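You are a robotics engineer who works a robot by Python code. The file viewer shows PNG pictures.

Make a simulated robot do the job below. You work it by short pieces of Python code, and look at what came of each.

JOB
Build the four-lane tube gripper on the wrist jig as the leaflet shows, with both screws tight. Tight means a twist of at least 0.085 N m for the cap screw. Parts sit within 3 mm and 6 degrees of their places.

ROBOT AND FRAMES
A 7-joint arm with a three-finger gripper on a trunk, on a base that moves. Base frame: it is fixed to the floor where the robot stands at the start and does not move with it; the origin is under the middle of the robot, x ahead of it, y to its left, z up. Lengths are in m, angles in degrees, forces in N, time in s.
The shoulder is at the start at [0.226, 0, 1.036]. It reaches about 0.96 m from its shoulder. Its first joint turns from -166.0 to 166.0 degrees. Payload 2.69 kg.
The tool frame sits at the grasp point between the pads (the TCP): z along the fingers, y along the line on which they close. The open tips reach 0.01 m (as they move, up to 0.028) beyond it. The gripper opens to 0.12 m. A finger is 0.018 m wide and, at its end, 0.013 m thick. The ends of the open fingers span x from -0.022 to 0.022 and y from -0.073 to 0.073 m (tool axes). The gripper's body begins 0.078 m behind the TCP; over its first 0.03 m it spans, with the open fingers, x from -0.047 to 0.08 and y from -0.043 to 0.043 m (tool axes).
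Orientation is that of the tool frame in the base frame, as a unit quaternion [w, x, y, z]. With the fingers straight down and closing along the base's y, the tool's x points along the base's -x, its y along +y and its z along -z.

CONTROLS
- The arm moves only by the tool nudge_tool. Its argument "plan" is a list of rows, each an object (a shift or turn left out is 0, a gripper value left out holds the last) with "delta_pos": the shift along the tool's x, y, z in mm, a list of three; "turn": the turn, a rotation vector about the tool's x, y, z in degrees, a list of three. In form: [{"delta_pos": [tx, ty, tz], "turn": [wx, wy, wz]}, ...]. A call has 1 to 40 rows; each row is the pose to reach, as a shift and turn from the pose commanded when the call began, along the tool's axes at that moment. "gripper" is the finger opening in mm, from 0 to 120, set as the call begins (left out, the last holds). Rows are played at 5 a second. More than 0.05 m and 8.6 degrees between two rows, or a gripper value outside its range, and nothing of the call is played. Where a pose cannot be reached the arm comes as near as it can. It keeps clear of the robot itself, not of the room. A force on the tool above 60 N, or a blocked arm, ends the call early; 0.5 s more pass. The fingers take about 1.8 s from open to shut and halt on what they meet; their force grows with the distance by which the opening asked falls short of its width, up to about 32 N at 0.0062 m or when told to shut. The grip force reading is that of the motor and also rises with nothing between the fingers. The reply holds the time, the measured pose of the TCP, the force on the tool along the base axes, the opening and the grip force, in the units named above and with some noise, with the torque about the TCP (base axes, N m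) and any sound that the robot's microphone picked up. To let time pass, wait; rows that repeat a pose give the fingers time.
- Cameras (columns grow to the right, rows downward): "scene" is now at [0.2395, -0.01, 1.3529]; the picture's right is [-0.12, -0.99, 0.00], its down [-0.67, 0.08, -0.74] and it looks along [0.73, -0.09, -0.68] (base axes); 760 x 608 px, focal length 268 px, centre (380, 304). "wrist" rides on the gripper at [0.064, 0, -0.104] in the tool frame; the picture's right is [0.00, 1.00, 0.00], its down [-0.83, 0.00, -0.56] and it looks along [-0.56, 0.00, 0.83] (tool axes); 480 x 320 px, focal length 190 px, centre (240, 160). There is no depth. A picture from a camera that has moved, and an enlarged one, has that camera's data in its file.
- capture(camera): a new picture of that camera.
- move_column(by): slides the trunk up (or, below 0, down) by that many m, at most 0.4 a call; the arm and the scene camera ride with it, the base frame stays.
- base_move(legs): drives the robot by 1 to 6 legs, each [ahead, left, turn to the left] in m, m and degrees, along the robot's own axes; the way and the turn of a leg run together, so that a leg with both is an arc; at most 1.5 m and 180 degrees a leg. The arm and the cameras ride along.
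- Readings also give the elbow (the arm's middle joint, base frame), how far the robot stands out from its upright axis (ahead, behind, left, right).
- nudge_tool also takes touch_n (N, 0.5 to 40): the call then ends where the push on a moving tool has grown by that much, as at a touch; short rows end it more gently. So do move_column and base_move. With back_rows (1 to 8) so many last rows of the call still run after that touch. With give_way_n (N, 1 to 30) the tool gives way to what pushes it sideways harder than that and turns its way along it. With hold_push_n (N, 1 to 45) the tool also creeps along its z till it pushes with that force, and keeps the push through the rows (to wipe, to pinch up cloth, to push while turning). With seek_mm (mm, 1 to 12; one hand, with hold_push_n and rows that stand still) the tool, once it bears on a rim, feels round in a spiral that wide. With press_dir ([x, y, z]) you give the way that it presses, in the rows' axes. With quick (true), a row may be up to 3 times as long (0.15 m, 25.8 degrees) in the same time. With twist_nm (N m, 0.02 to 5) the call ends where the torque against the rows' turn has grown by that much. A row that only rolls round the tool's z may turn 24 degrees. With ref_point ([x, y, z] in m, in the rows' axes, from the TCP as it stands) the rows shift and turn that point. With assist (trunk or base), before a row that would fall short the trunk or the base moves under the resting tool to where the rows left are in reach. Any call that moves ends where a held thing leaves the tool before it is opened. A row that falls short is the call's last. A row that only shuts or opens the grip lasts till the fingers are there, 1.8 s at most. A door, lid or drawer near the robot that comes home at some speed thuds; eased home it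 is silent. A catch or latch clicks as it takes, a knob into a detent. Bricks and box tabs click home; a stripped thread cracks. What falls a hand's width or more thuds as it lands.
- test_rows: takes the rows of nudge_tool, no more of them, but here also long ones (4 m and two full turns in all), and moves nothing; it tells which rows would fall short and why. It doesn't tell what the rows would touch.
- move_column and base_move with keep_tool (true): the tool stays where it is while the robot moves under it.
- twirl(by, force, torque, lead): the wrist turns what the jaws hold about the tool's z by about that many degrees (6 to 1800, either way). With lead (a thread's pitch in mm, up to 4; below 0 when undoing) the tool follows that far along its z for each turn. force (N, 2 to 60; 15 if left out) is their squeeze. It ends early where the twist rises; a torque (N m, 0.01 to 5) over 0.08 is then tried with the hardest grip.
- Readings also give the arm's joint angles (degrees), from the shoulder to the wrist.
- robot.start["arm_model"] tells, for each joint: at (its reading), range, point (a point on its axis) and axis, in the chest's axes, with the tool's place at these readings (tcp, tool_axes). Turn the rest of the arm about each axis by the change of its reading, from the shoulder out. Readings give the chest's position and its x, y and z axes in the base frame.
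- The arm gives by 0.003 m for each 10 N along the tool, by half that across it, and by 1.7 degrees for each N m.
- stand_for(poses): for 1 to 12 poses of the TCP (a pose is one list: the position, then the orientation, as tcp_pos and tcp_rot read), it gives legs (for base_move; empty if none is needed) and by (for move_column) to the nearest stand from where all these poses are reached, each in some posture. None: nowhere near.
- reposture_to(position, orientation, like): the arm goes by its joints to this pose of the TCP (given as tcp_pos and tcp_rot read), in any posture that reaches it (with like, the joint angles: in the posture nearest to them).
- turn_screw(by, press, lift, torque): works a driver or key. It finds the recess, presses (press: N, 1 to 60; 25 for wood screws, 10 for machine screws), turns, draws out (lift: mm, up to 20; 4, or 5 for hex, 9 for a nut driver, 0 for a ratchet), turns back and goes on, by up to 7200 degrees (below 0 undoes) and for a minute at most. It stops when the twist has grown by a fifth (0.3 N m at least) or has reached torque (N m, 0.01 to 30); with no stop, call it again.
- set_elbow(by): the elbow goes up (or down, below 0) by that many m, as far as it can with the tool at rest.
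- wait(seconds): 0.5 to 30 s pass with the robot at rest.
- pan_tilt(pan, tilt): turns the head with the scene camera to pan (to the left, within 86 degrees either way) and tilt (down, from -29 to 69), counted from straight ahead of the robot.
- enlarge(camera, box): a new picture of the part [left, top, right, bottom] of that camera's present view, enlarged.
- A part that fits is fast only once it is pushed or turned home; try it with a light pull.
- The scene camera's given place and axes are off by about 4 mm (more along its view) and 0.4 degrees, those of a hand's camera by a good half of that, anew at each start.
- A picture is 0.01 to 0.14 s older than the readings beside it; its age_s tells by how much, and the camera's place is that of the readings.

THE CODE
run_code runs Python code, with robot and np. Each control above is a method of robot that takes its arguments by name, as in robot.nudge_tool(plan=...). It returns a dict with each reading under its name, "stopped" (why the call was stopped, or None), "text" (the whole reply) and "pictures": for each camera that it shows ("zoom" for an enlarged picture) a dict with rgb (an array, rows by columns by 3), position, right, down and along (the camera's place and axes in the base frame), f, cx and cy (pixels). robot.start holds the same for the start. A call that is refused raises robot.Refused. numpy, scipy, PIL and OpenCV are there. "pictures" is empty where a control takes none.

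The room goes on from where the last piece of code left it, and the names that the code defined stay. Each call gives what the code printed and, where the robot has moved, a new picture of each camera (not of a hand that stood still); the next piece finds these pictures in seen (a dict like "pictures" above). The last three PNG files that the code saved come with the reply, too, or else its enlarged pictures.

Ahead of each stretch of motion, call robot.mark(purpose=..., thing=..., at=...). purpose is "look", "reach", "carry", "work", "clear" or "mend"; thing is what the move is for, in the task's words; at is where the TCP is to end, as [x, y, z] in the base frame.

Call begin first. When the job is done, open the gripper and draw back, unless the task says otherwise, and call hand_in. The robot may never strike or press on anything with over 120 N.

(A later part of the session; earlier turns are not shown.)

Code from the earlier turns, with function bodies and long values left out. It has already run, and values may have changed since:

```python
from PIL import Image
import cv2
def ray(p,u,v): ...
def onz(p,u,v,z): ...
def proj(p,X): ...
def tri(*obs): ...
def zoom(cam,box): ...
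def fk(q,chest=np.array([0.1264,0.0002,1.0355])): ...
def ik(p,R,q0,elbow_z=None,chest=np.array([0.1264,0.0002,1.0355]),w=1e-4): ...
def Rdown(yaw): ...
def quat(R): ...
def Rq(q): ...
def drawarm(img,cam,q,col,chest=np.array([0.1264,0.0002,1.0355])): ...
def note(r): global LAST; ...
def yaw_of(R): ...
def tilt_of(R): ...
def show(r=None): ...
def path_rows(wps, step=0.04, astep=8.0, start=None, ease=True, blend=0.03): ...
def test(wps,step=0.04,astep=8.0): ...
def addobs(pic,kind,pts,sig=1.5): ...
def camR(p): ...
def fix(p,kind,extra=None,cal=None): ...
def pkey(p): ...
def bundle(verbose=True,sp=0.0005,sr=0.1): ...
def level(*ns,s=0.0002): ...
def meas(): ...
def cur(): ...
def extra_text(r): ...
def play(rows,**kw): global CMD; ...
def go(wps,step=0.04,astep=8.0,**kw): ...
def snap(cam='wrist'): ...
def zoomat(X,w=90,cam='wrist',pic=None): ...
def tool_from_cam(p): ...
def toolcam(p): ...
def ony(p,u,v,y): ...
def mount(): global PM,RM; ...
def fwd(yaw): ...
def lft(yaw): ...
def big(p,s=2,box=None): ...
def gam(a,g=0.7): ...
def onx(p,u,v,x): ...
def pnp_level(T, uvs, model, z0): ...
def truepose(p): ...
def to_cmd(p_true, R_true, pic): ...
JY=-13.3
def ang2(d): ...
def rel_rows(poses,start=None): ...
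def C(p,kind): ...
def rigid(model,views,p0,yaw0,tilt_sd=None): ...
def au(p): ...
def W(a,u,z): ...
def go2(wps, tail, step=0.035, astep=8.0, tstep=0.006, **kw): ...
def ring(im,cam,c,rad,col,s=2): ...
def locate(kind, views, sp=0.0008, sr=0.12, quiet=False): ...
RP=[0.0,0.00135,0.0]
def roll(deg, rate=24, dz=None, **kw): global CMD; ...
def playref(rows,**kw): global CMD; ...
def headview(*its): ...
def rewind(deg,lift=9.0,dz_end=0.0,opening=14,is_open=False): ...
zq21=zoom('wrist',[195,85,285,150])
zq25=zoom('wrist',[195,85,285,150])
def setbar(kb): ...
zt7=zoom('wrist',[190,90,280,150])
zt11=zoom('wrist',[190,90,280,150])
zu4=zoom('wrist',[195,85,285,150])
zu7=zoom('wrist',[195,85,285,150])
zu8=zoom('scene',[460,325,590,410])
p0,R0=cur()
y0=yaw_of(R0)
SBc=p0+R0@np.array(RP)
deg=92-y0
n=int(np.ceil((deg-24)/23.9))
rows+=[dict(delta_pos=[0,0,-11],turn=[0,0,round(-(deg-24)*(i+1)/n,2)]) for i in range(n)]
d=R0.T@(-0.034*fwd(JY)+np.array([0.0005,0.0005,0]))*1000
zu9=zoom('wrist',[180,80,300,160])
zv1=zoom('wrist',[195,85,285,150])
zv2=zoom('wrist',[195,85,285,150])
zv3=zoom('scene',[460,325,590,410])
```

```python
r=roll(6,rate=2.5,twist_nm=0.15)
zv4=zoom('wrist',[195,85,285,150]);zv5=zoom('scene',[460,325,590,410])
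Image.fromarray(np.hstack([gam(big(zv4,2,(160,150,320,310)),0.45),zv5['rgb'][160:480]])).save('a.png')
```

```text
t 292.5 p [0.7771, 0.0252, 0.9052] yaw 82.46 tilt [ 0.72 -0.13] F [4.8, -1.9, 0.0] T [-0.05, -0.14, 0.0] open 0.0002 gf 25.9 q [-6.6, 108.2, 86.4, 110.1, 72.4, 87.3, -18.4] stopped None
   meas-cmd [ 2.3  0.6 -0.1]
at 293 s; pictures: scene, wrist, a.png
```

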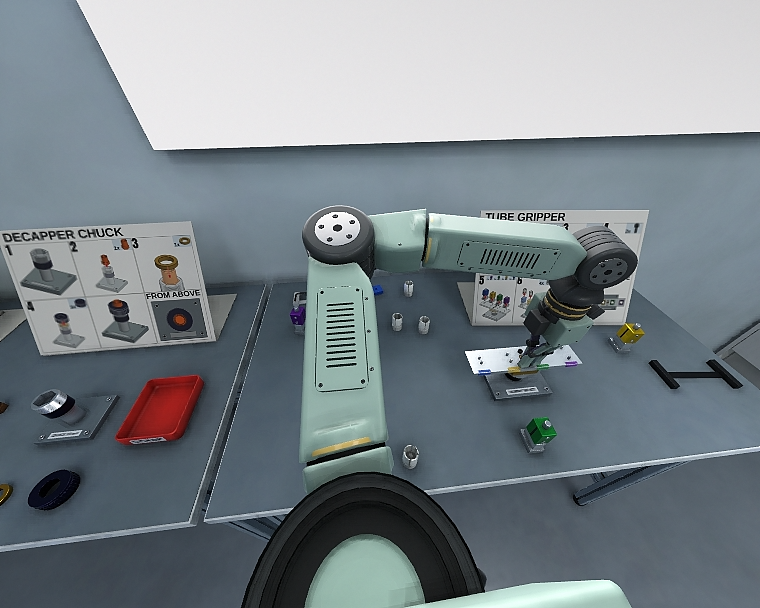

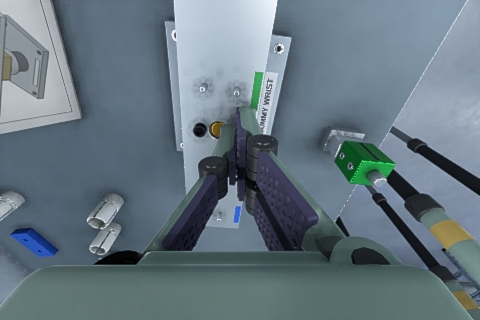

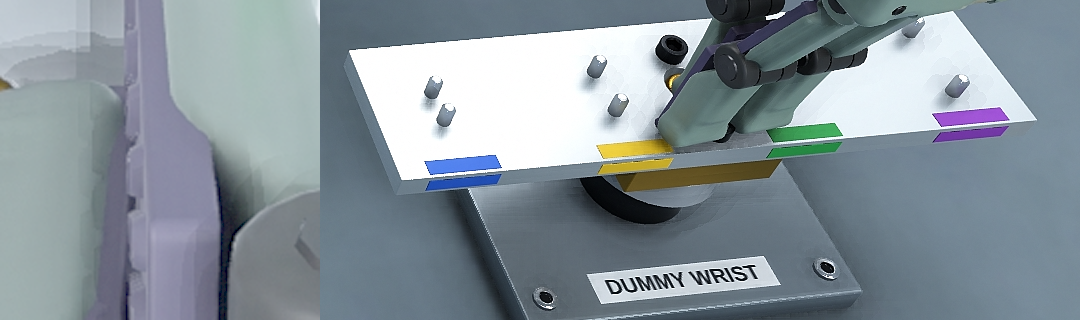

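```python
robot.mark(purpose='mend',thing='cap screw',at=[0.7745,0.026,0.905])
for o in (6,12,18):
    r=play([dict(delta_pos=[0,0,0])],gripper=o)
    if np.linalg.norm(r['wrist_force'])>20: break
zv6=zoom('wrist',[180,80,300,160]);zv7=zoom('scene',[460,325,590,410])
Image.fromarray(np.hstack([gam(zv6['rgb'],0.55),zv7['rgb'][160:480]])).save('a.png')
```

```text
t 293.9 p [0.7772, 0.0251, 0.9056] yaw 82.46 tilt [ 0.88 -0.14] F [1.2, -1.0, 0.1] T [0.0, -0.08, 0.0] open 0.0062 gf 0.1 q [-6.6, 108.3, 86.4, 110.0, 72.4, 87.3, -18.5] stopped None
['mean force: [3.04, -0.81, 0.33]']
   meas-cmd mm [2.4 0.5 0.3] deg [-0.14 -0.88  0.08] chest z 1.0331
t 294.5 p [0.7795, 0.0251, 0.906] yaw 82.62 tilt [ 0.88 -0.14] F [4.5, -1.0, 1.7] T [-0.03, -0.06, -0.02] open 0.0108 gf 0.0 q [-6.6, 108.3, 86.4, 110.0, 72.5, 87.4, -18.5] stopped None
['mean force: [3.3, -1.19, 0.85]']
   meas-cmd mm [4.7 0.5 0.7] deg [-0.14 -0.88  0.24] chest z 1.0331
t 295.9 p [0.7814, 0.0245, 0.9067] yaw 82.62 tilt [ 1.45 -0.26] F [3.9, -0.7, 0.5] T [-0.04, -0.13, 0.04] open 0.0167 gf 0.2 q [-6.7, 108.5, 86.5, 109.9, 72.8, 87.4, -18.5] stopped None
['mean force: [3.44, -0.56, 0.63]']
   meas-cmd mm [ 6.6 -0.1  1.4] deg [-0.26 -1.44  0.24] chest z 1.0331
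at 296 s; pictures: scene, wrist, a.png
```

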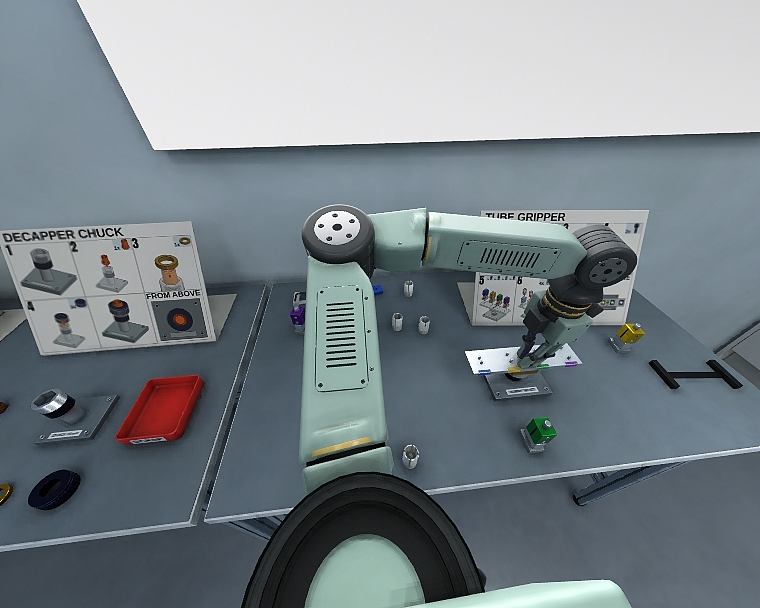

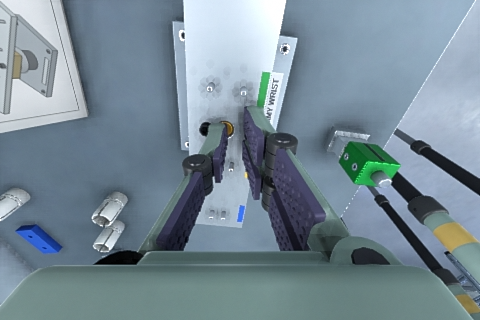

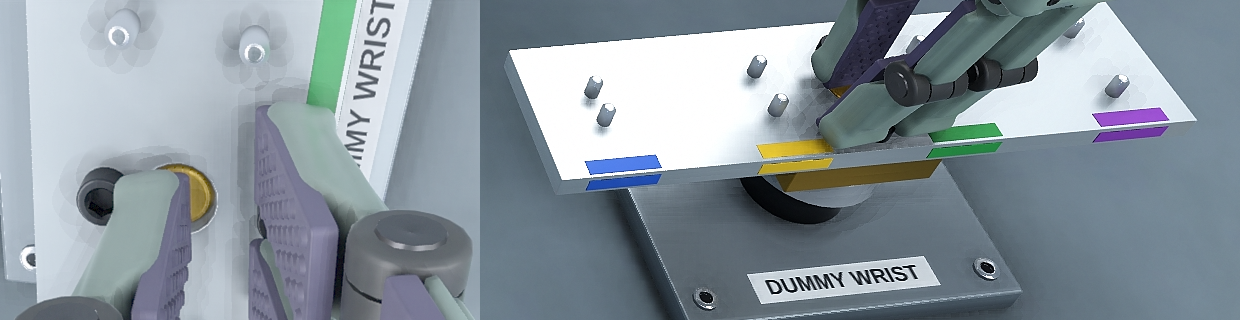

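```python
r=play([dict(delta_pos=[0,0,0])],gripper=9)
r=roll(50,rate=5,twist_nm=0.2)
zv8=zoom('wrist',[180,80,300,160]);zv9=zoom('scene',[460,325,590,410])
Image.fromarray(np.hstack([gam(zv8['rgb'],0.55),zv9['rgb'][160:480]])).save('a.png')
```

```text
t 296.5 p [0.7796, 0.0256, 0.9053] yaw 82.87 tilt [ 1.13 -0.07] F [1.5, -0.2, 0.2] T [-0.01, -0.04, 0.02] open 0.0093 gf 0.2 q [-6.6, 108.5, 86.4, 109.9, 72.6, 87.4, -18.6] stopped None
['mean force: [2.54, -1.09, 0.7]']
   meas-cmd mm [4.8 1.  0. ] deg [-0.08 -1.13  0.49] chest z 1.0331
t 299.1 p [0.7744, 0.0222, 0.9042] yaw 32.16 tilt [ 0.24 -0.41] F [-0.5, -4.9, -0.9] T [-0.09, 0.02, 0.04] open 0.0093 gf 0.0 q [-6.0, 103.5, 83.2, 110.0, 75.4, 91.5, 30.6] stopped None
   meas-cmd [ 0.2 -1.5 -1.1]
at 299 s; pictures: scene, wrist, a.png
```

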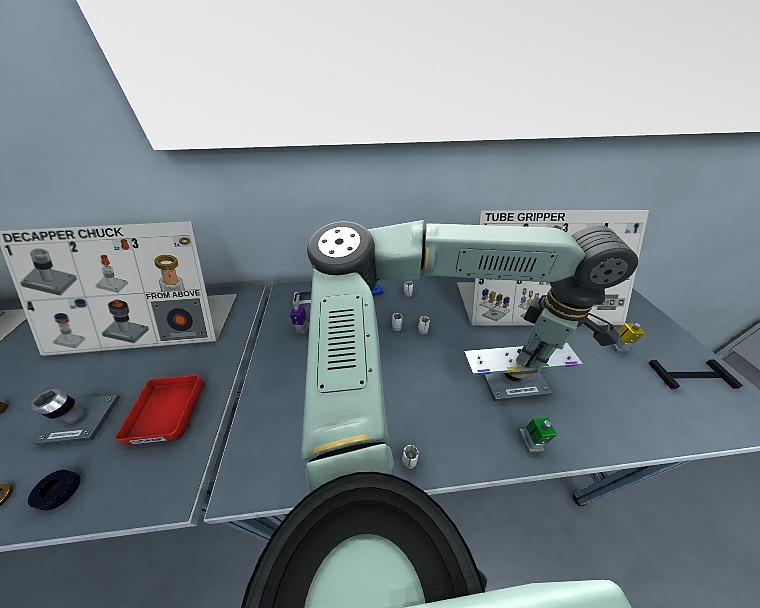

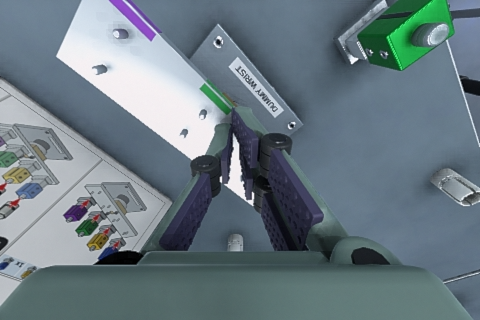

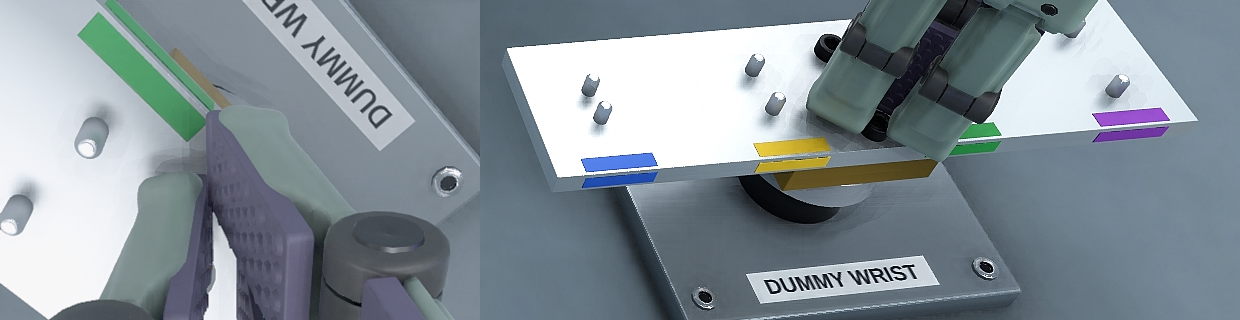

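```python
r=play([dict(delta_pos=[1.0,-3,0]),dict(delta_pos=[1.5,-5.5,0]),dict(delta_pos=[1.5,-5.5,0]),dict(delta_pos=[1.5,-5.5,0])],gripper=3)
R=meas()[1];print('F tool',R.T@np.array(r['wrist_force']))
zv10=zoom('wrist',[180,80,300,160]);zv11=zoom('scene',[505,335,560,380])
Image.fromarray(np.hstack([gam(zv10['rgb'],0.55),gam(zv11['rgb'][250:570],0.6)])).save('a.png')
```

```text
t 299.9 p [0.7756, 0.0216, 0.906] yaw 31.94 tilt [-0.02 -0.36] F [-2.2, 3.8, 4.0] T [0.07, 0.1, 0.05] open 0.0039 gf 3.5 q [-5.6, 103.4, 83.2, 109.1, 75.3, 91.6, 31.1] stopped None
['mean force: [-2.59, 3.65, 4.13]']
   meas-cmd mm [-0.2  3.4  0.7] deg [-0.36  0.01 -0.44] chest z 1.0332
F tool [-0.1289  4.3676 -4.0233]
at 300 s; pictures: scene, wrist, a.png
```

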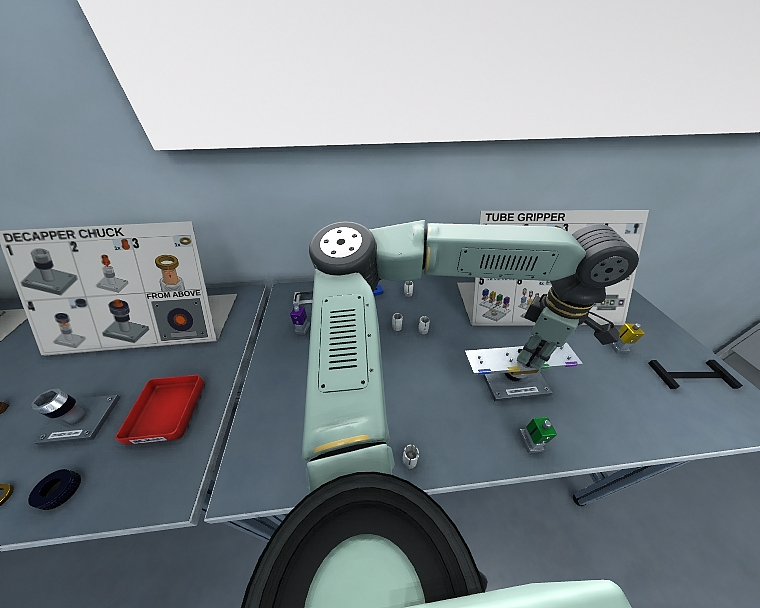

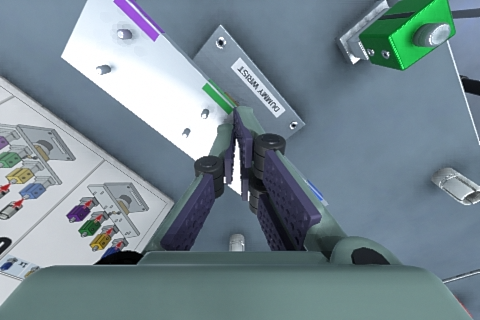

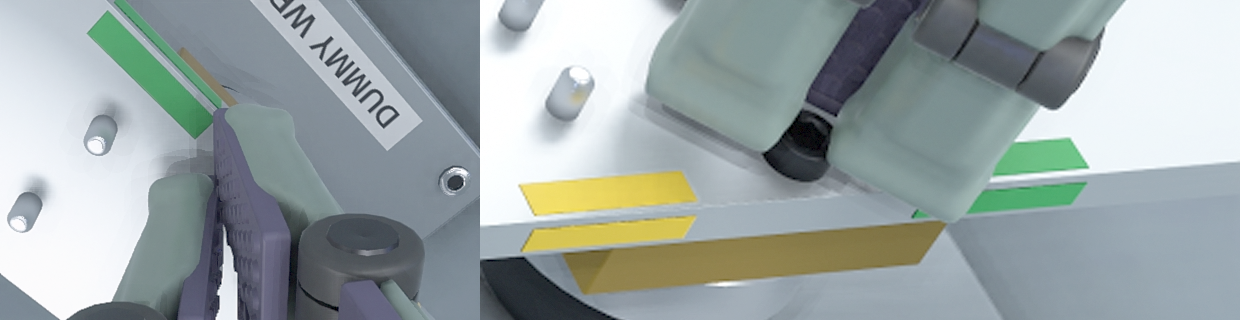

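```python
RP0=list(RP);RP=[0.0,0.0045,0.0]
rows=[dict(delta_pos=[0,2.5,-1.5],turn=[0,0,2])]+[dict(delta_pos=[0,2.5,-2-0.2*i],turn=[0,0,2+4*(i+1)]) for i in range(8)]
r=playref(rows,twist_nm=0.2)
R=meas()[1];print('F tool',R.T@np.array(r['wrist_force']))
zv12=zoom('wrist',[180,80,300,160]);zv13=zoom('scene',[505,335,560,380])
Image.fromarray(np.hstack([gam(zv12['rgb'],0.55),gam(zv13['rgb'][250:570],0.6)])).save('a.png')
```

```text
t 302.1 p [0.7714, 0.0206, 0.9078] yaw -1.95 tilt [ 0.11 -0.12] F [-0.6, 0.3, 0.4] T [-0.02, -0.03, -0.03] open 0.0023 gf 0.0 q [-5.0, 101.1, 81.1, 109.4, 76.7, 94.4, 63.8] stopped None
   meas-cmd [-0.6  1.  -0.9]
F tool [ 0.609   0.2786 -0.4018]
at 302 s; pictures: scene, wrist, a.png
```

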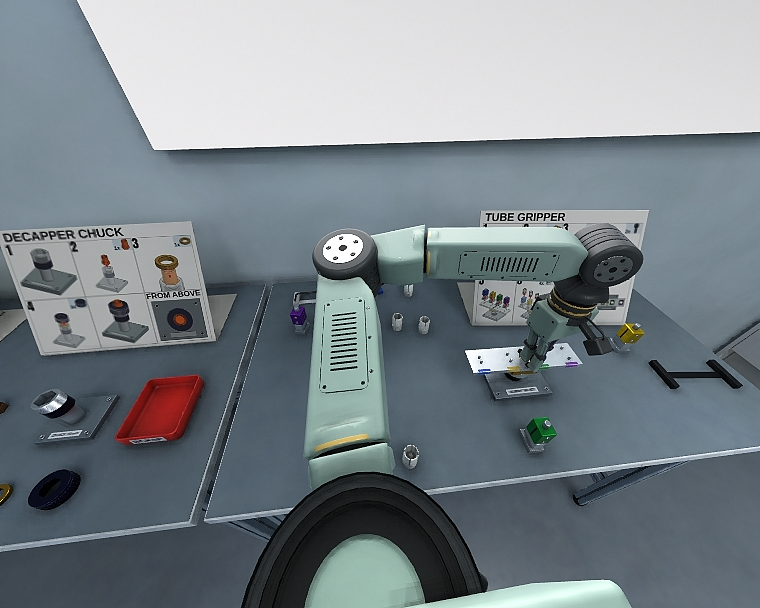

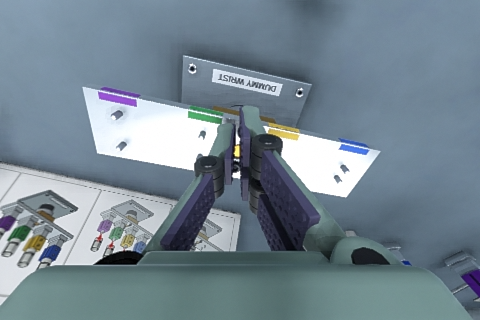

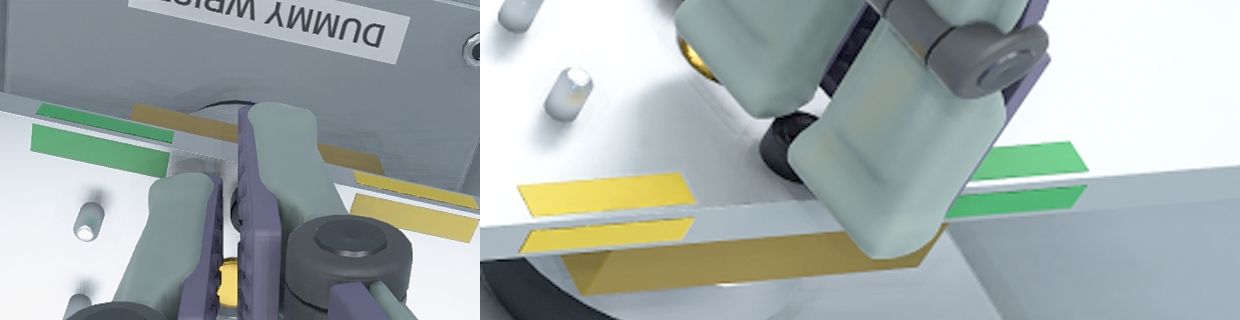

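```python
RP=RP0
p1,R1=cur();y0=yaw_of(R1);Yt=115;Rt=Rdown(Yt);rp=np.array(RP)
deg=Yt-y0;n=int(np.ceil((deg-16)/23.9))
tgt=np.array([0.7734,0.0250,0.9052]);d=R1.T@(tgt-(p1+R1@rp))*1000;print(d)
rows=[dict(delta_pos=[0,0,-4],turn=[0,0,0]),dict(delta_pos=[d[0],d[1],-7],turn=[0,0,-8])]
rows+=[dict(delta_pos=[d[0],d[1],-7],turn=[0,0,round(-8-(deg-16)*(i+1)/n,2)]) for i in range(n)]
rows+=[dict(delta_pos=[d[0],d[1],z],turn=[0,0,-deg]) for z in (-5,-2,d[2]-2,d[2])]
for q in rows: q['delta_pos']=[round(float(x),2) for x in q['delta_pos']];q['turn']=[float(x) for x in q['turn']]
r=playref(rows,gripper=14)
zv14=zoom('wrist',[180,80,300,160]);zv15=zoom('scene',[490,330,560,385]);print(truepose(zv14)[0])
Image.fromarray(np.hstack([gam(zv14['rgb'],0.55),gam(zv15['rgb'][180:500],0.7)])).save('a.png')
```

```text
[-1.2909  4.0631  3.4998]
t 304.7 p [0.7752, 0.0274, 0.9042] yaw 114.75 tilt [ 0.35 -0.09] F [-0.2, -0.5, -0.2] T [0.01, 0.0, -0.01] open 0.0133 gf 0.0 q [-7.0, 109.0, 86.7, 110.4, 71.4, 86.5, -50.5] stopped None
   meas-cmd [ 0.6  1.8 -1. ]
[0.7751 0.0277 0.905 ]
at 305 s; pictures: scene, wrist, a.png
```

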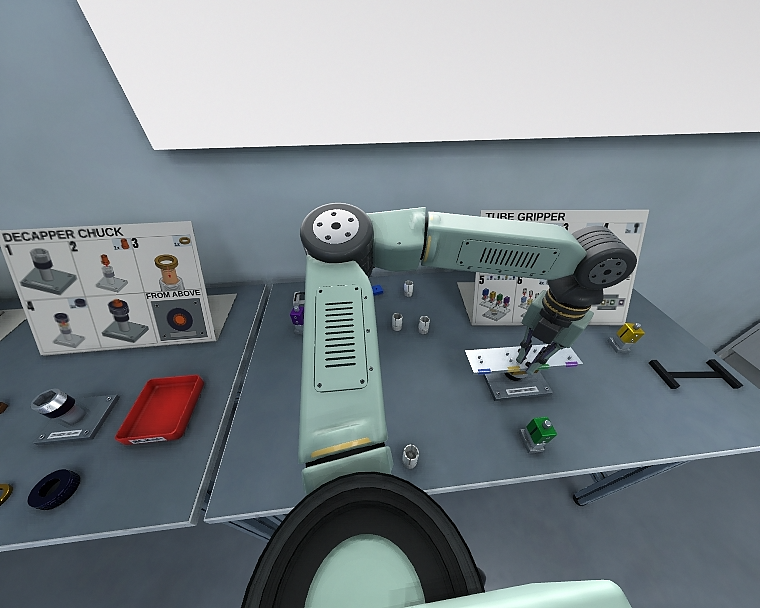

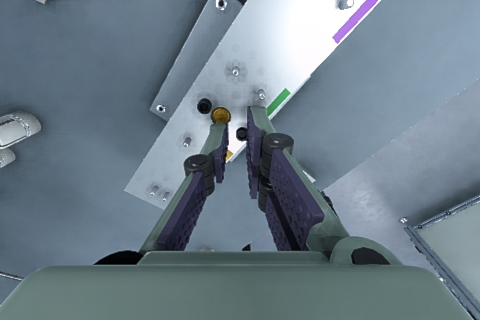

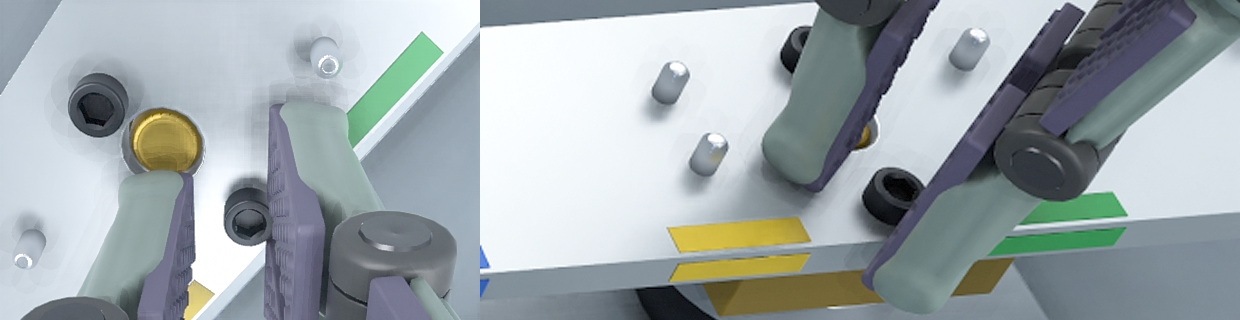

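```python
r=play([dict(delta_pos=[0.4,1.9,0])]*2)
zv16=zoom('wrist',[195,85,285,150])
r=play([dict(delta_pos=[0,0,0])]*2,gripper=3)
zv17=zoom('wrist',[195,85,285,150])
Image.fromarray(np.hstack([gam(big(z_,2,(160,150,320,310)),0.45) for z_ in (zv16,zv17,zu4)])).save('a.png')
```

```text
t 305.2 p [0.775, 0.0259, 0.9053] yaw 114.75 tilt [ 0.35 -0.09] F [-0.2, -0.5, 0.9] T [-0.03, 0.03, 0.0] open 0.0133 gf 0.1 q [-6.7, 109.0, 86.8, 110.3, 71.4, 86.5, -50.7] stopped None
   meas-cmd mm [1.9 1.5 0.1] deg [-0.09 -0.35 -0.25] chest z 1.0321
t 306.0 p [0.7751, 0.026, 0.9053] yaw 114.91 tilt [ 0.35 -0.09] F [-0.2, -1.0, -0.8] T [0.0, -0.02, 0.05] open 0.0059 gf 21.9 q [-6.7, 109.0, 86.8, 110.3, 71.3, 86.5, -50.7] stopped None
['mean force: [-0.16, -0.21, 0.16]']
   meas-cmd mm [2.  1.6 0.1] deg [-0.09 -0.35 -0.09] chest z 1.0321
at 306 s; pictures: scene, wrist, a.png
```

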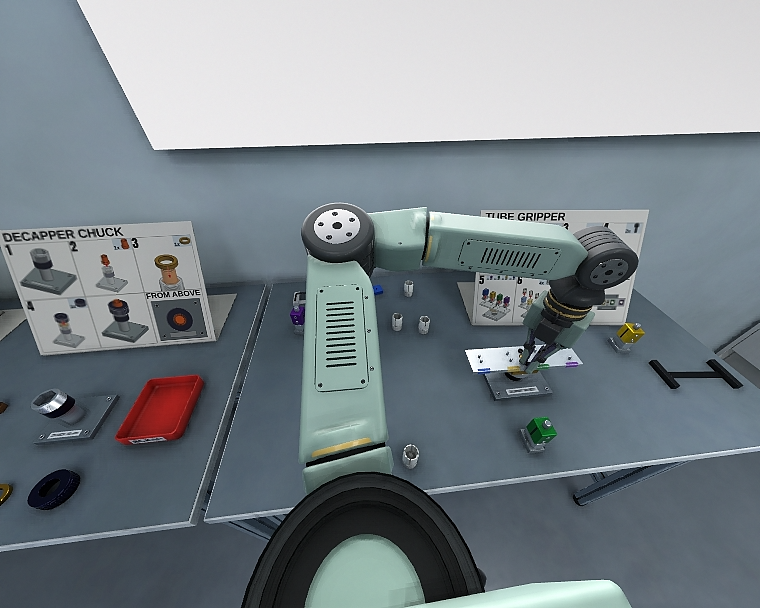

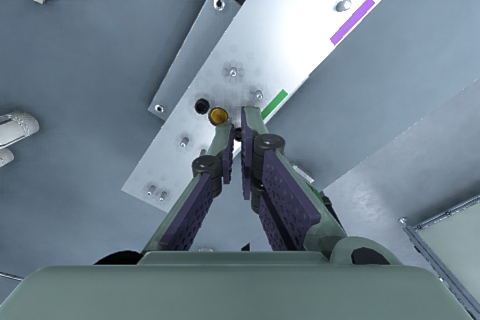

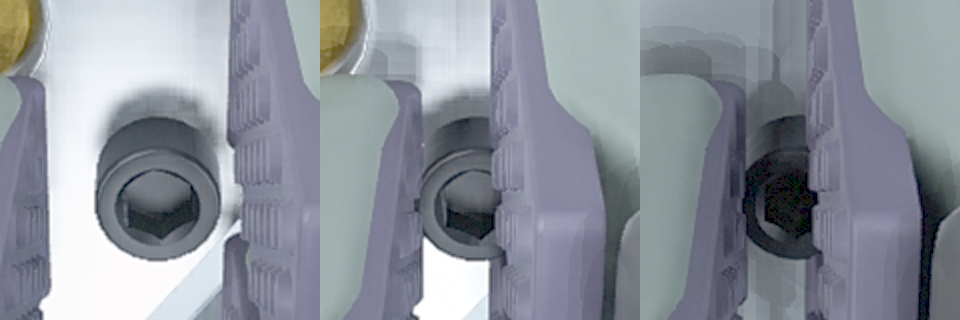

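```python
robot.mark(purpose='work',thing='cap screw',at=[0.7734,0.026,0.905])
r=roll(180,rate=5,twist_nm=0.13)
zv18=zoom('wrist',[195,85,285,150]);zv19=zoom('scene',[460,325,590,410])
Image.fromarray(np.hstack([gam(big(zv18,2,(160,150,320,310)),0.45),zv19['rgb'][160:480]])).save('a.png')
```

```text
t 312.5 p [0.7708, 0.0226, 0.908] yaw 15.74 tilt [ 0.52 -0.39] F [-0.4, 0.0, 1.6] T [0.0, -0.02, -0.01] open 0.004 gf 0.0 q [-5.3, 101.0, 80.9, 110.1, 77.2, 94.5, 45.6] stopped stopped in row 22: the held thing left the tool; the commanded pose is now the measured one
['stopped in row 22: the held thing left the tool; the commanded pose is now the measured one']
   meas-cmd [-1.4  0.1  2.8]
at 313 s; pictures: scene, wrist, a.png
```

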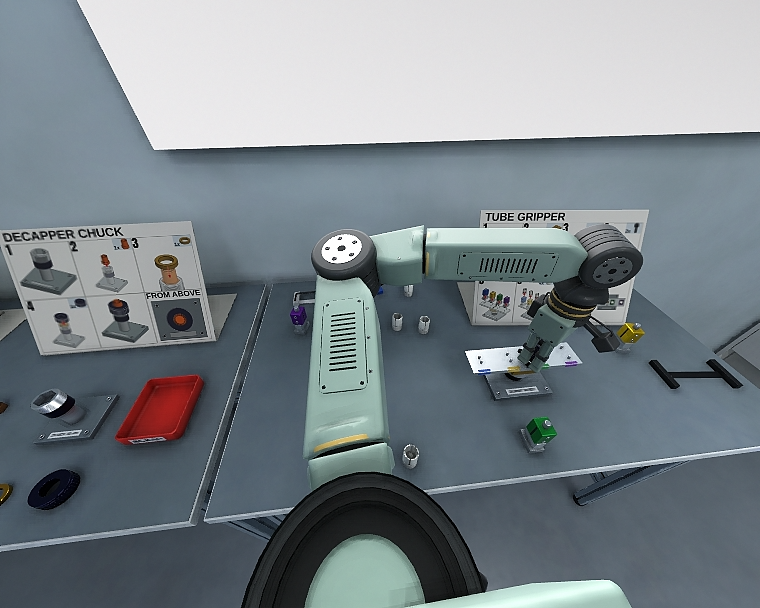

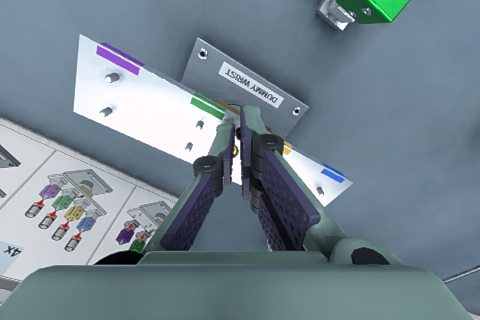

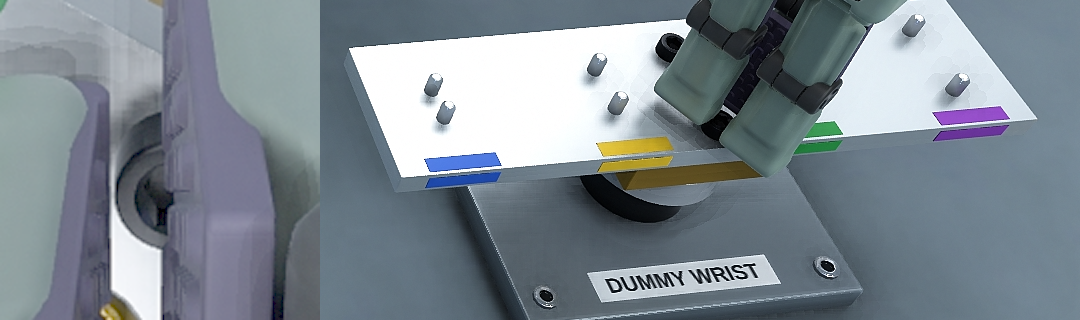

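```python
r=play([dict(delta_pos=[0,0,0])],gripper=15)
zv20=zoom('wrist',[195,85,285,150])
def topview(pic,c,half=0.007,n=220,kind='w'):
    cam=C(pic,kind);g=np.linspace(-half,half,n);U,V=np.meshgrid(g,g)
    X=np.array(c)[None,None]-V[...,None]*fwd(JY)-U[...,None]*lft(JY)
    d=X-cam['position'];z=d@cam['along']
    mx=(cam['cx']+cam['f']*(d@cam['right'])/z-.5).astype(np.float32);my=(cam['cy']+cam['f']*(d@cam['down'])/z-.5).astype(np.float32)
    a=cv2.remap(np.ascontiguousarray(pic['rgb']),mx,my,cv2.INTER_CUBIC).astype(float)
    return (255*np.clip(a/110,0,1)**0.55).astype(np.uint8)
c=[0.7733,0.0257,0.8804]
tl=[]
for nm,p in (('198',zq25),('223',zt7),('265',zt11),('289',zu9),('290',zv1),('305',zv16),('313',zv20)):
    a=topview(p,c,0.008,180);cv2.putText(a,nm,(3,16),0,0.6,(255,0,0),2);tl.append(a)
Image.fromarray(np.hstack(tl)).save('a.png')
```

```text
t 313.1 p [0.7709, 0.0223, 0.9081] yaw 15.74 tilt [ 0.06 -0.45] F [0.2, -0.1, 2.2] T [0.02, 0.0, 0.0] open 0.0146 gf 0.1 q [-5.3, 100.8, 80.8, 109.7, 76.9, 94.6, 45.9] stopped None
['mean force: [0.55, -0.65, 2.15]']
   meas-cmd mm [-1.3 -0.2  2.9] deg [-0.45 -0.06  0.  ] chest z 1.0321
at 313 s; pictures: scene, wrist, a.png
```

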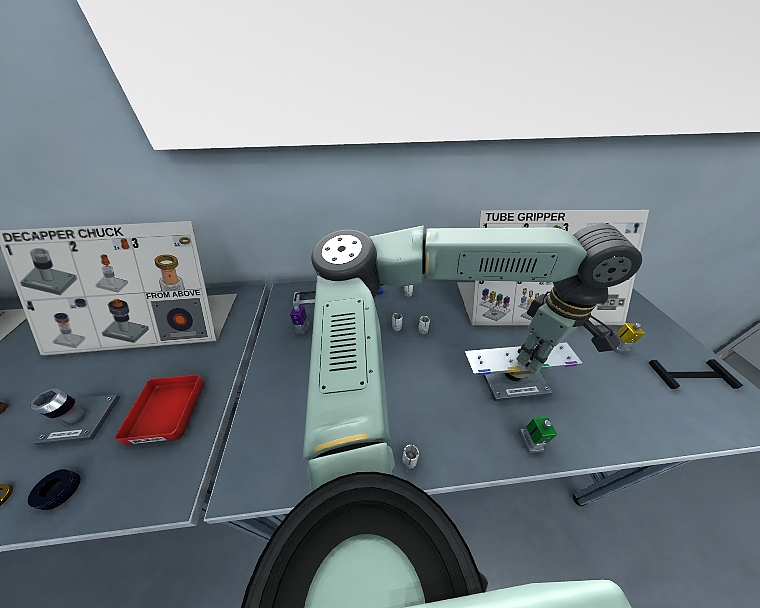

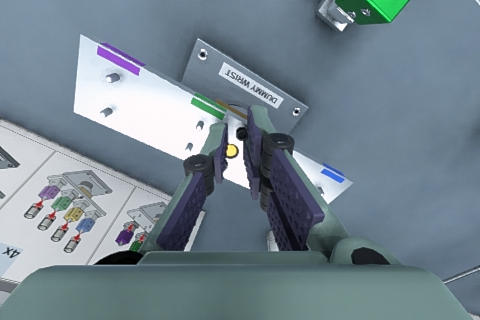

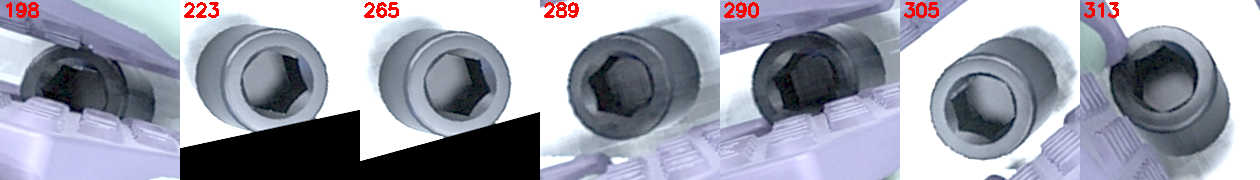

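```python
zv21=zoom('wrist',[170,75,320,175]);zv22=zoom('scene',[490,330,560,385]);print(truepose(zv21)[0])
Image.fromarray(np.hstack([gam(zv21['rgb'],0.6),gam(zv22['rgb'][180:500],0.7)])).save('a.png')
```

```text
[0.7738 0.0222 0.9086]
at 313 s; pictures: a.png
```

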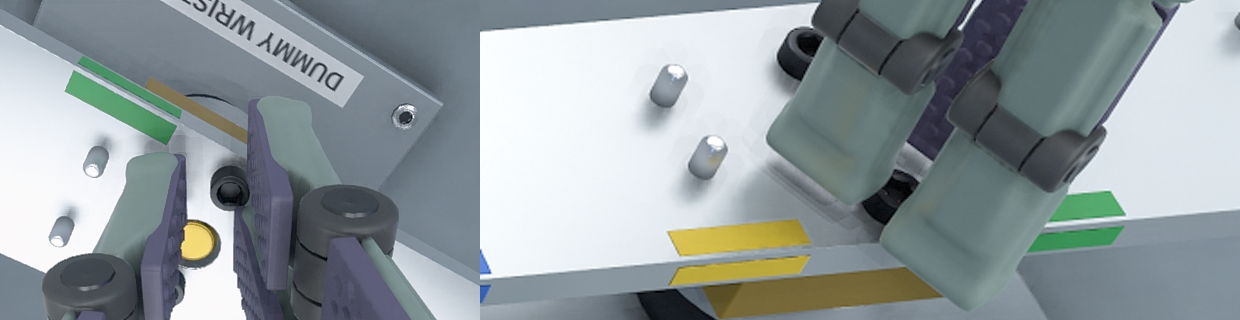

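```python
CMD=None
T=toolcam(zv21);h=onz(T,230,191,0.0278)*1000;print(h)
r=play([dict(delta_pos=[round(h[0],2),round(h[1]-1.7,2),z]) for z in (1.5,3,3.7,3.7)])
zv23=zoom('wrist',[195,85,285,150]);print(truepose(zv23)[0])
Image.fromarray(np.hstack([gam(big(z_,2,(160,150,320,310)),0.45) for z_ in (zv23,zv16,zq21)])).save('a.png')
```

```text
[-0.772   3.7428 27.8   ]
t 314.0 p [0.7717, 0.0257, 0.9077] yaw 15.63 tilt [-0.07 -0.36] F [-3.0, 0.3, 5.5] T [0.03, 0.05, 0.0] open 0.0153 gf 0.3 q [-5.8, 100.6, 80.8, 110.2, 76.9, 94.5, 45.9] stopped None
   meas-cmd mm [0.6 1.3 3.3] deg [ 0.1   0.13 -0.11] chest z 1.0322
[0.7729 0.0255 0.9078]
at 314 s; pictures: scene, wrist, a.png
```

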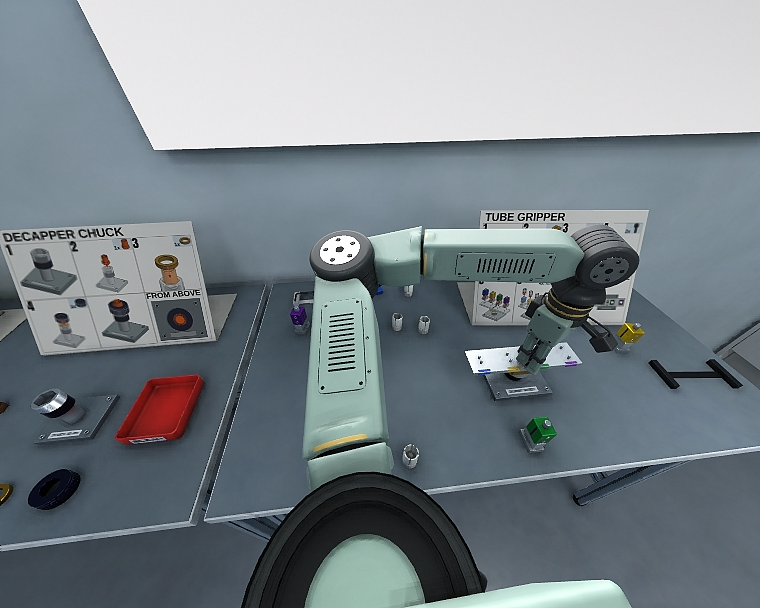

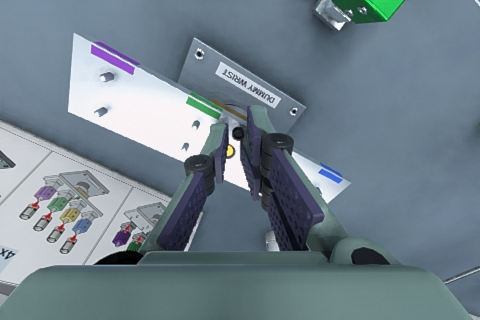

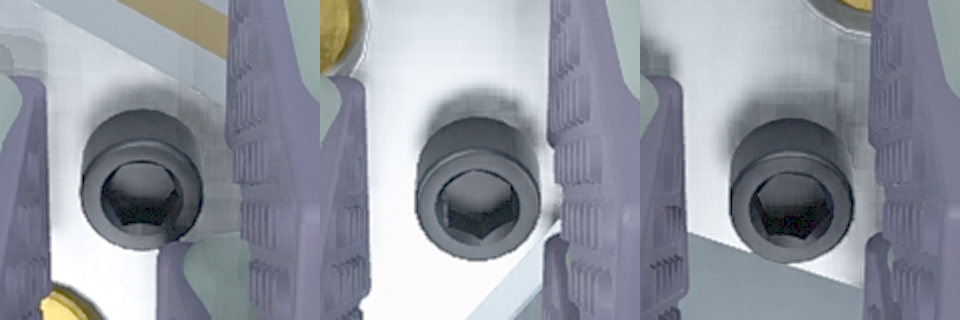

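```python
r=play([dict(delta_pos=[0,0,z]) for z in (-5,-8,-8,-5,-2,0,0)],gripper=16)
zv24=zoom('wrist',[195,85,285,150]);print(truepose(zv24)[0])
Image.fromarray(np.hstack([gam(big(z_,2,(160,150,320,310)),0.45) for z_ in (zv24,zv16,zq21)])).save('a.png')
```

```text
t 315.5 p [0.7718, 0.0249, 0.9039] yaw 15.74 tilt [ 0.4  -0.41] F [0.1, 0.4, 0.5] T [0.02, 0.0, -0.04] open 0.0156 gf 0.1 q [-5.6, 100.7, 81.1, 110.4, 77.4, 94.3, 45.7] stopped None
   meas-cmd mm [ 0.7  0.5 -0.5] deg [ 0.05 -0.34  0.  ] chest z 1.0321
[0.7736 0.0249 0.9042]
at 316 s; pictures: scene, wrist, a.png
```

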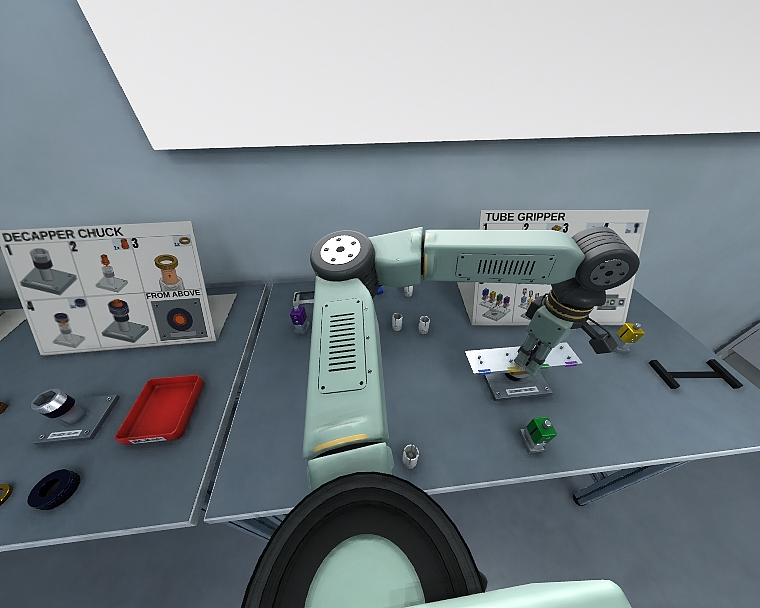

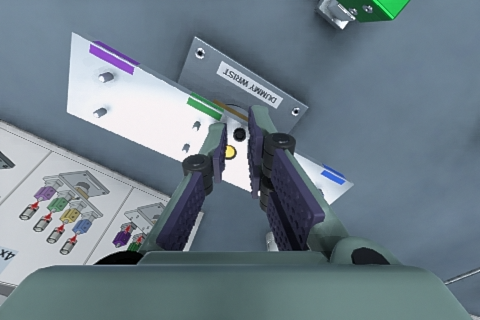

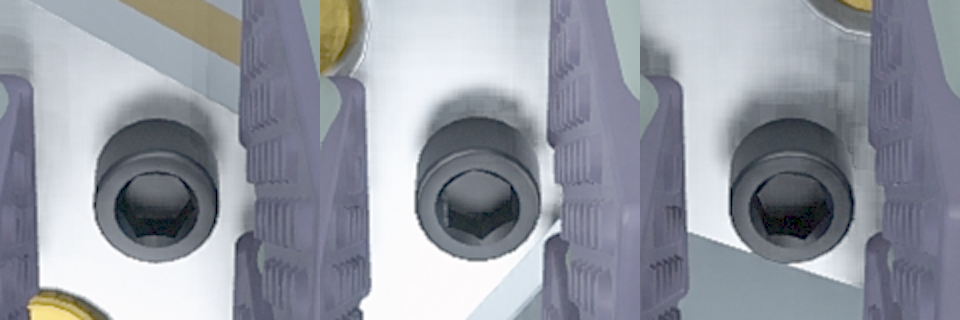

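```python
r=play([dict(delta_pos=[0,0,0])]*2,gripper=0)
zv25=zoom('wrist',[195,85,285,150])
r=roll(25,rate=2.7,twist_nm=0.13)
zv26=zoom('wrist',[195,85,285,150]);zv27=zoom('scene',[460,325,590,410])
Image.fromarray(np.hstack([gam(big(zv25,2,(160,150,320,310)),0.45),gam(big(zv26,2,(160,150,320,310)),0.45),zv27['rgb'][160:480]])).save('a.png')
```

```text
t 316.7 p [0.772, 0.0249, 0.9037] yaw 15.98 tilt [ 0.4  -0.41] F [0.0, 1.4, -0.8] T [0.02, -0.02, 0.08] open 0.0072 gf 32.1 q [-5.6, 100.7, 81.2, 110.4, 77.4, 94.2, 45.5] stopped None
['mean force: [-0.14, 0.4, 0.06]']
   meas-cmd mm [ 0.9  0.5 -0.7] deg [ 0.05 -0.34  0.24] chest z 1.0321
t 318.5 p [0.773, 0.0235, 0.9048] yaw 4.58 tilt [ 0.48 -0.55] F [0.4, 0.1, 0.5] T [0.0, -0.01, 0.15] open 0.0032 gf 29.2 q [-5.4, 99.9, 80.7, 110.2, 78.1, 94.9, 56.8] stopped stopped in row 6: the torque grew by the amount asked; the commanded pose is now the measured one
['stopped in row 6: the torque grew by the amount asked; the commanded pose is now the measured one']
   meas-cmd [ 2.2 -0.9  0.4]
at 318 s; pictures: scene, wrist, a.png
```

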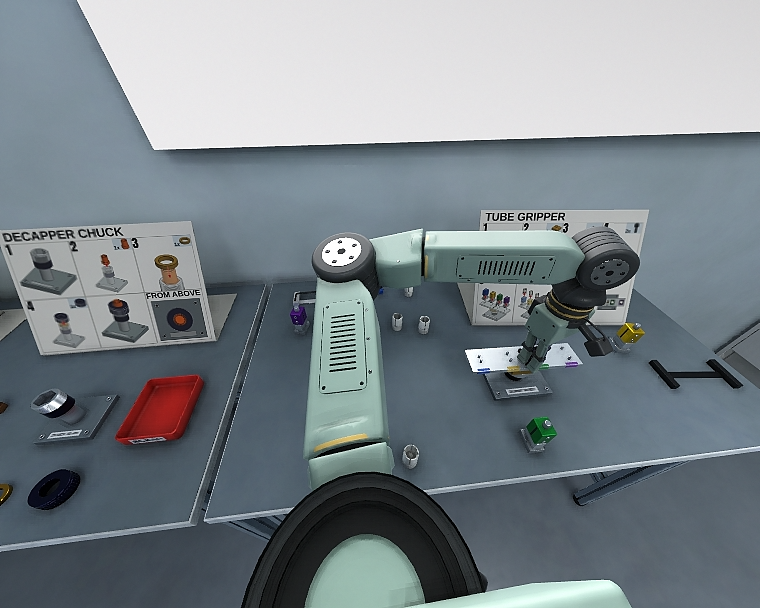

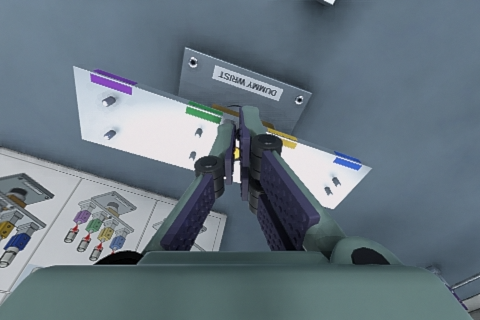

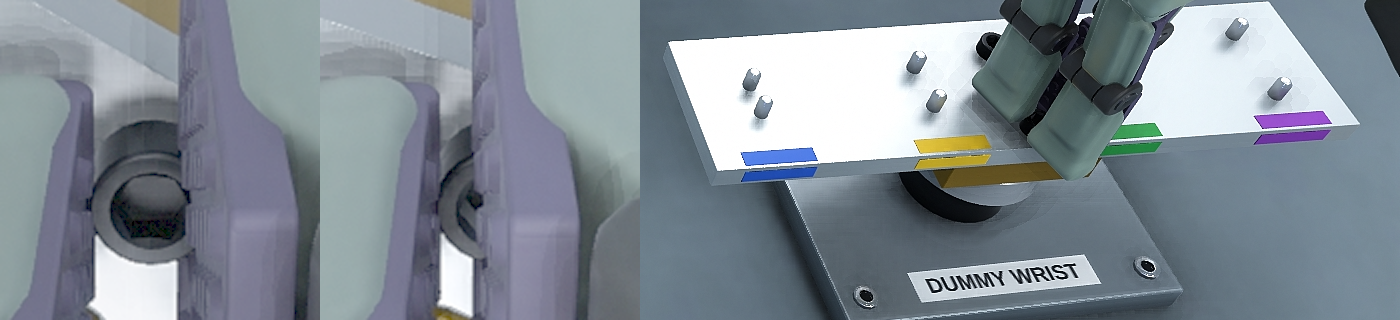

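```python
CMD=None
robot.mark(purpose='clear',thing='cap screw',at=[0.773,0.024,0.918])
r=play([dict(delta_pos=[0,0,0])]*2,gripper=16)
zw5=zoom('wrist',[180,80,300,160])
r=play([dict(delta_pos=[0,0,-z]) for z in (3,7,12)],touch_n=4)
zw6=zoom('wrist',[180,80,300,160])
Image.fromarray(gam(np.hstack([zw5['rgb'],zw6['rgb']]),0.6)).save('a.png')
```

```text
t 319.2 p [0.7707, 0.0213, 0.9053] yaw 4.70 tilt [ 0.38 -0.79] F [1.0, -4.7, 1.3] T [-0.09, 0.03, 0.07] open 0.0154 gf 0.1 q [-5.3, 99.9, 80.7, 110.1, 78.2, 94.8, 56.7] stopped None
['mean force: [1.01, -4.77, 1.17]']
   meas-cmd mm [-2.3 -2.2  0.5] deg [-0.23  0.11  0.11] chest z 1.0321
t 320.2 p [0.7707, 0.0214, 0.9053] yaw 4.93 tilt [ 0.39 -1.02] F [0.8, -5.1, 0.3] T [-0.08, -0.01, 0.06] open 0.0153 gf 0.0 q [-5.4, 99.9, 80.6, 110.3, 78.3, 94.6, 56.5] stopped stopped in row 2: the force on the tool changed by as much as was asked; the commanded pose now lies on the row's line, as far along as the tool got
["stopped in row 2: the force on the tool changed by as much as was asked; the commanded pose now lies on the row's line, as far along as the tool got"]
   meas-cmd mm [ -2.2  -2.2 -11.5] deg [-0.46  0.1   0.34] chest z 1.0321
at 320 s; pictures: scene, wrist, a.png
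```

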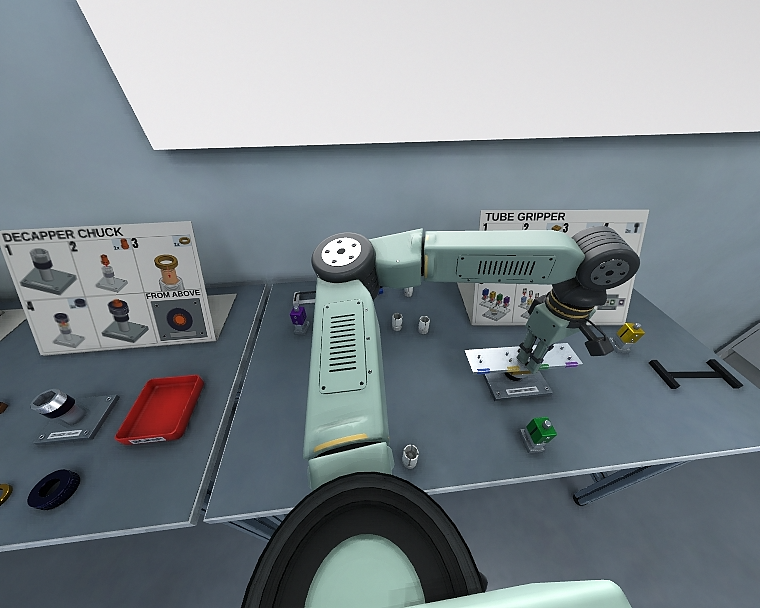

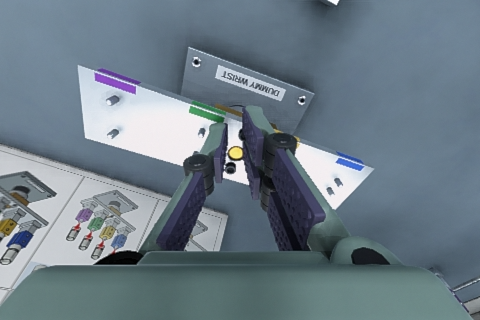

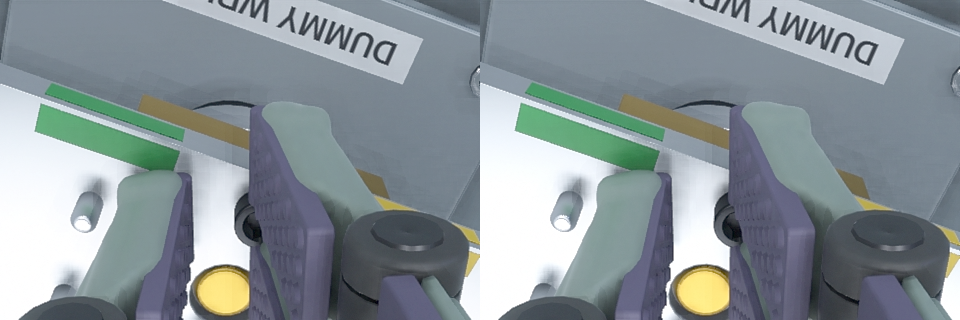

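```python
robot.mark(purpose='mend',thing='cap screw',at=[0.772,0.022,0.91])
CMD=None;RP=[0.0,0.003,0.0]
rows=[dict(delta_pos=[0,0,-1.5-0.35*i],turn=[0,0,3*(i+1)]) for i in range(8)]
r=playref(rows,twist_nm=0.15);RP=RP0
zw7=zoom('wrist',[180,80,300,160]);zw8=zoom('scene',[460,325,590,410])
Image.fromarray(np.hstack([gam(zw7['rgb'],0.6),zw8['rgb'][160:480]])).save('a.png')
```

```text
t 323.6 p [0.7713, 0.021, 0.9051] yaw -19.46 tilt [ 0.9  -0.85] F [-1.3, -4.7, -2.1] T [-0.19, -0.08, 0.07] open 0.0153 gf 0.1 q [-4.9, 98.8, 79.6, 110.6, 79.3, 96.2, 80.1] stopped None
   meas-cmd [ 1.9 -0.6 -4.1]
at 324 s; pictures: scene, wrist, a.png
```

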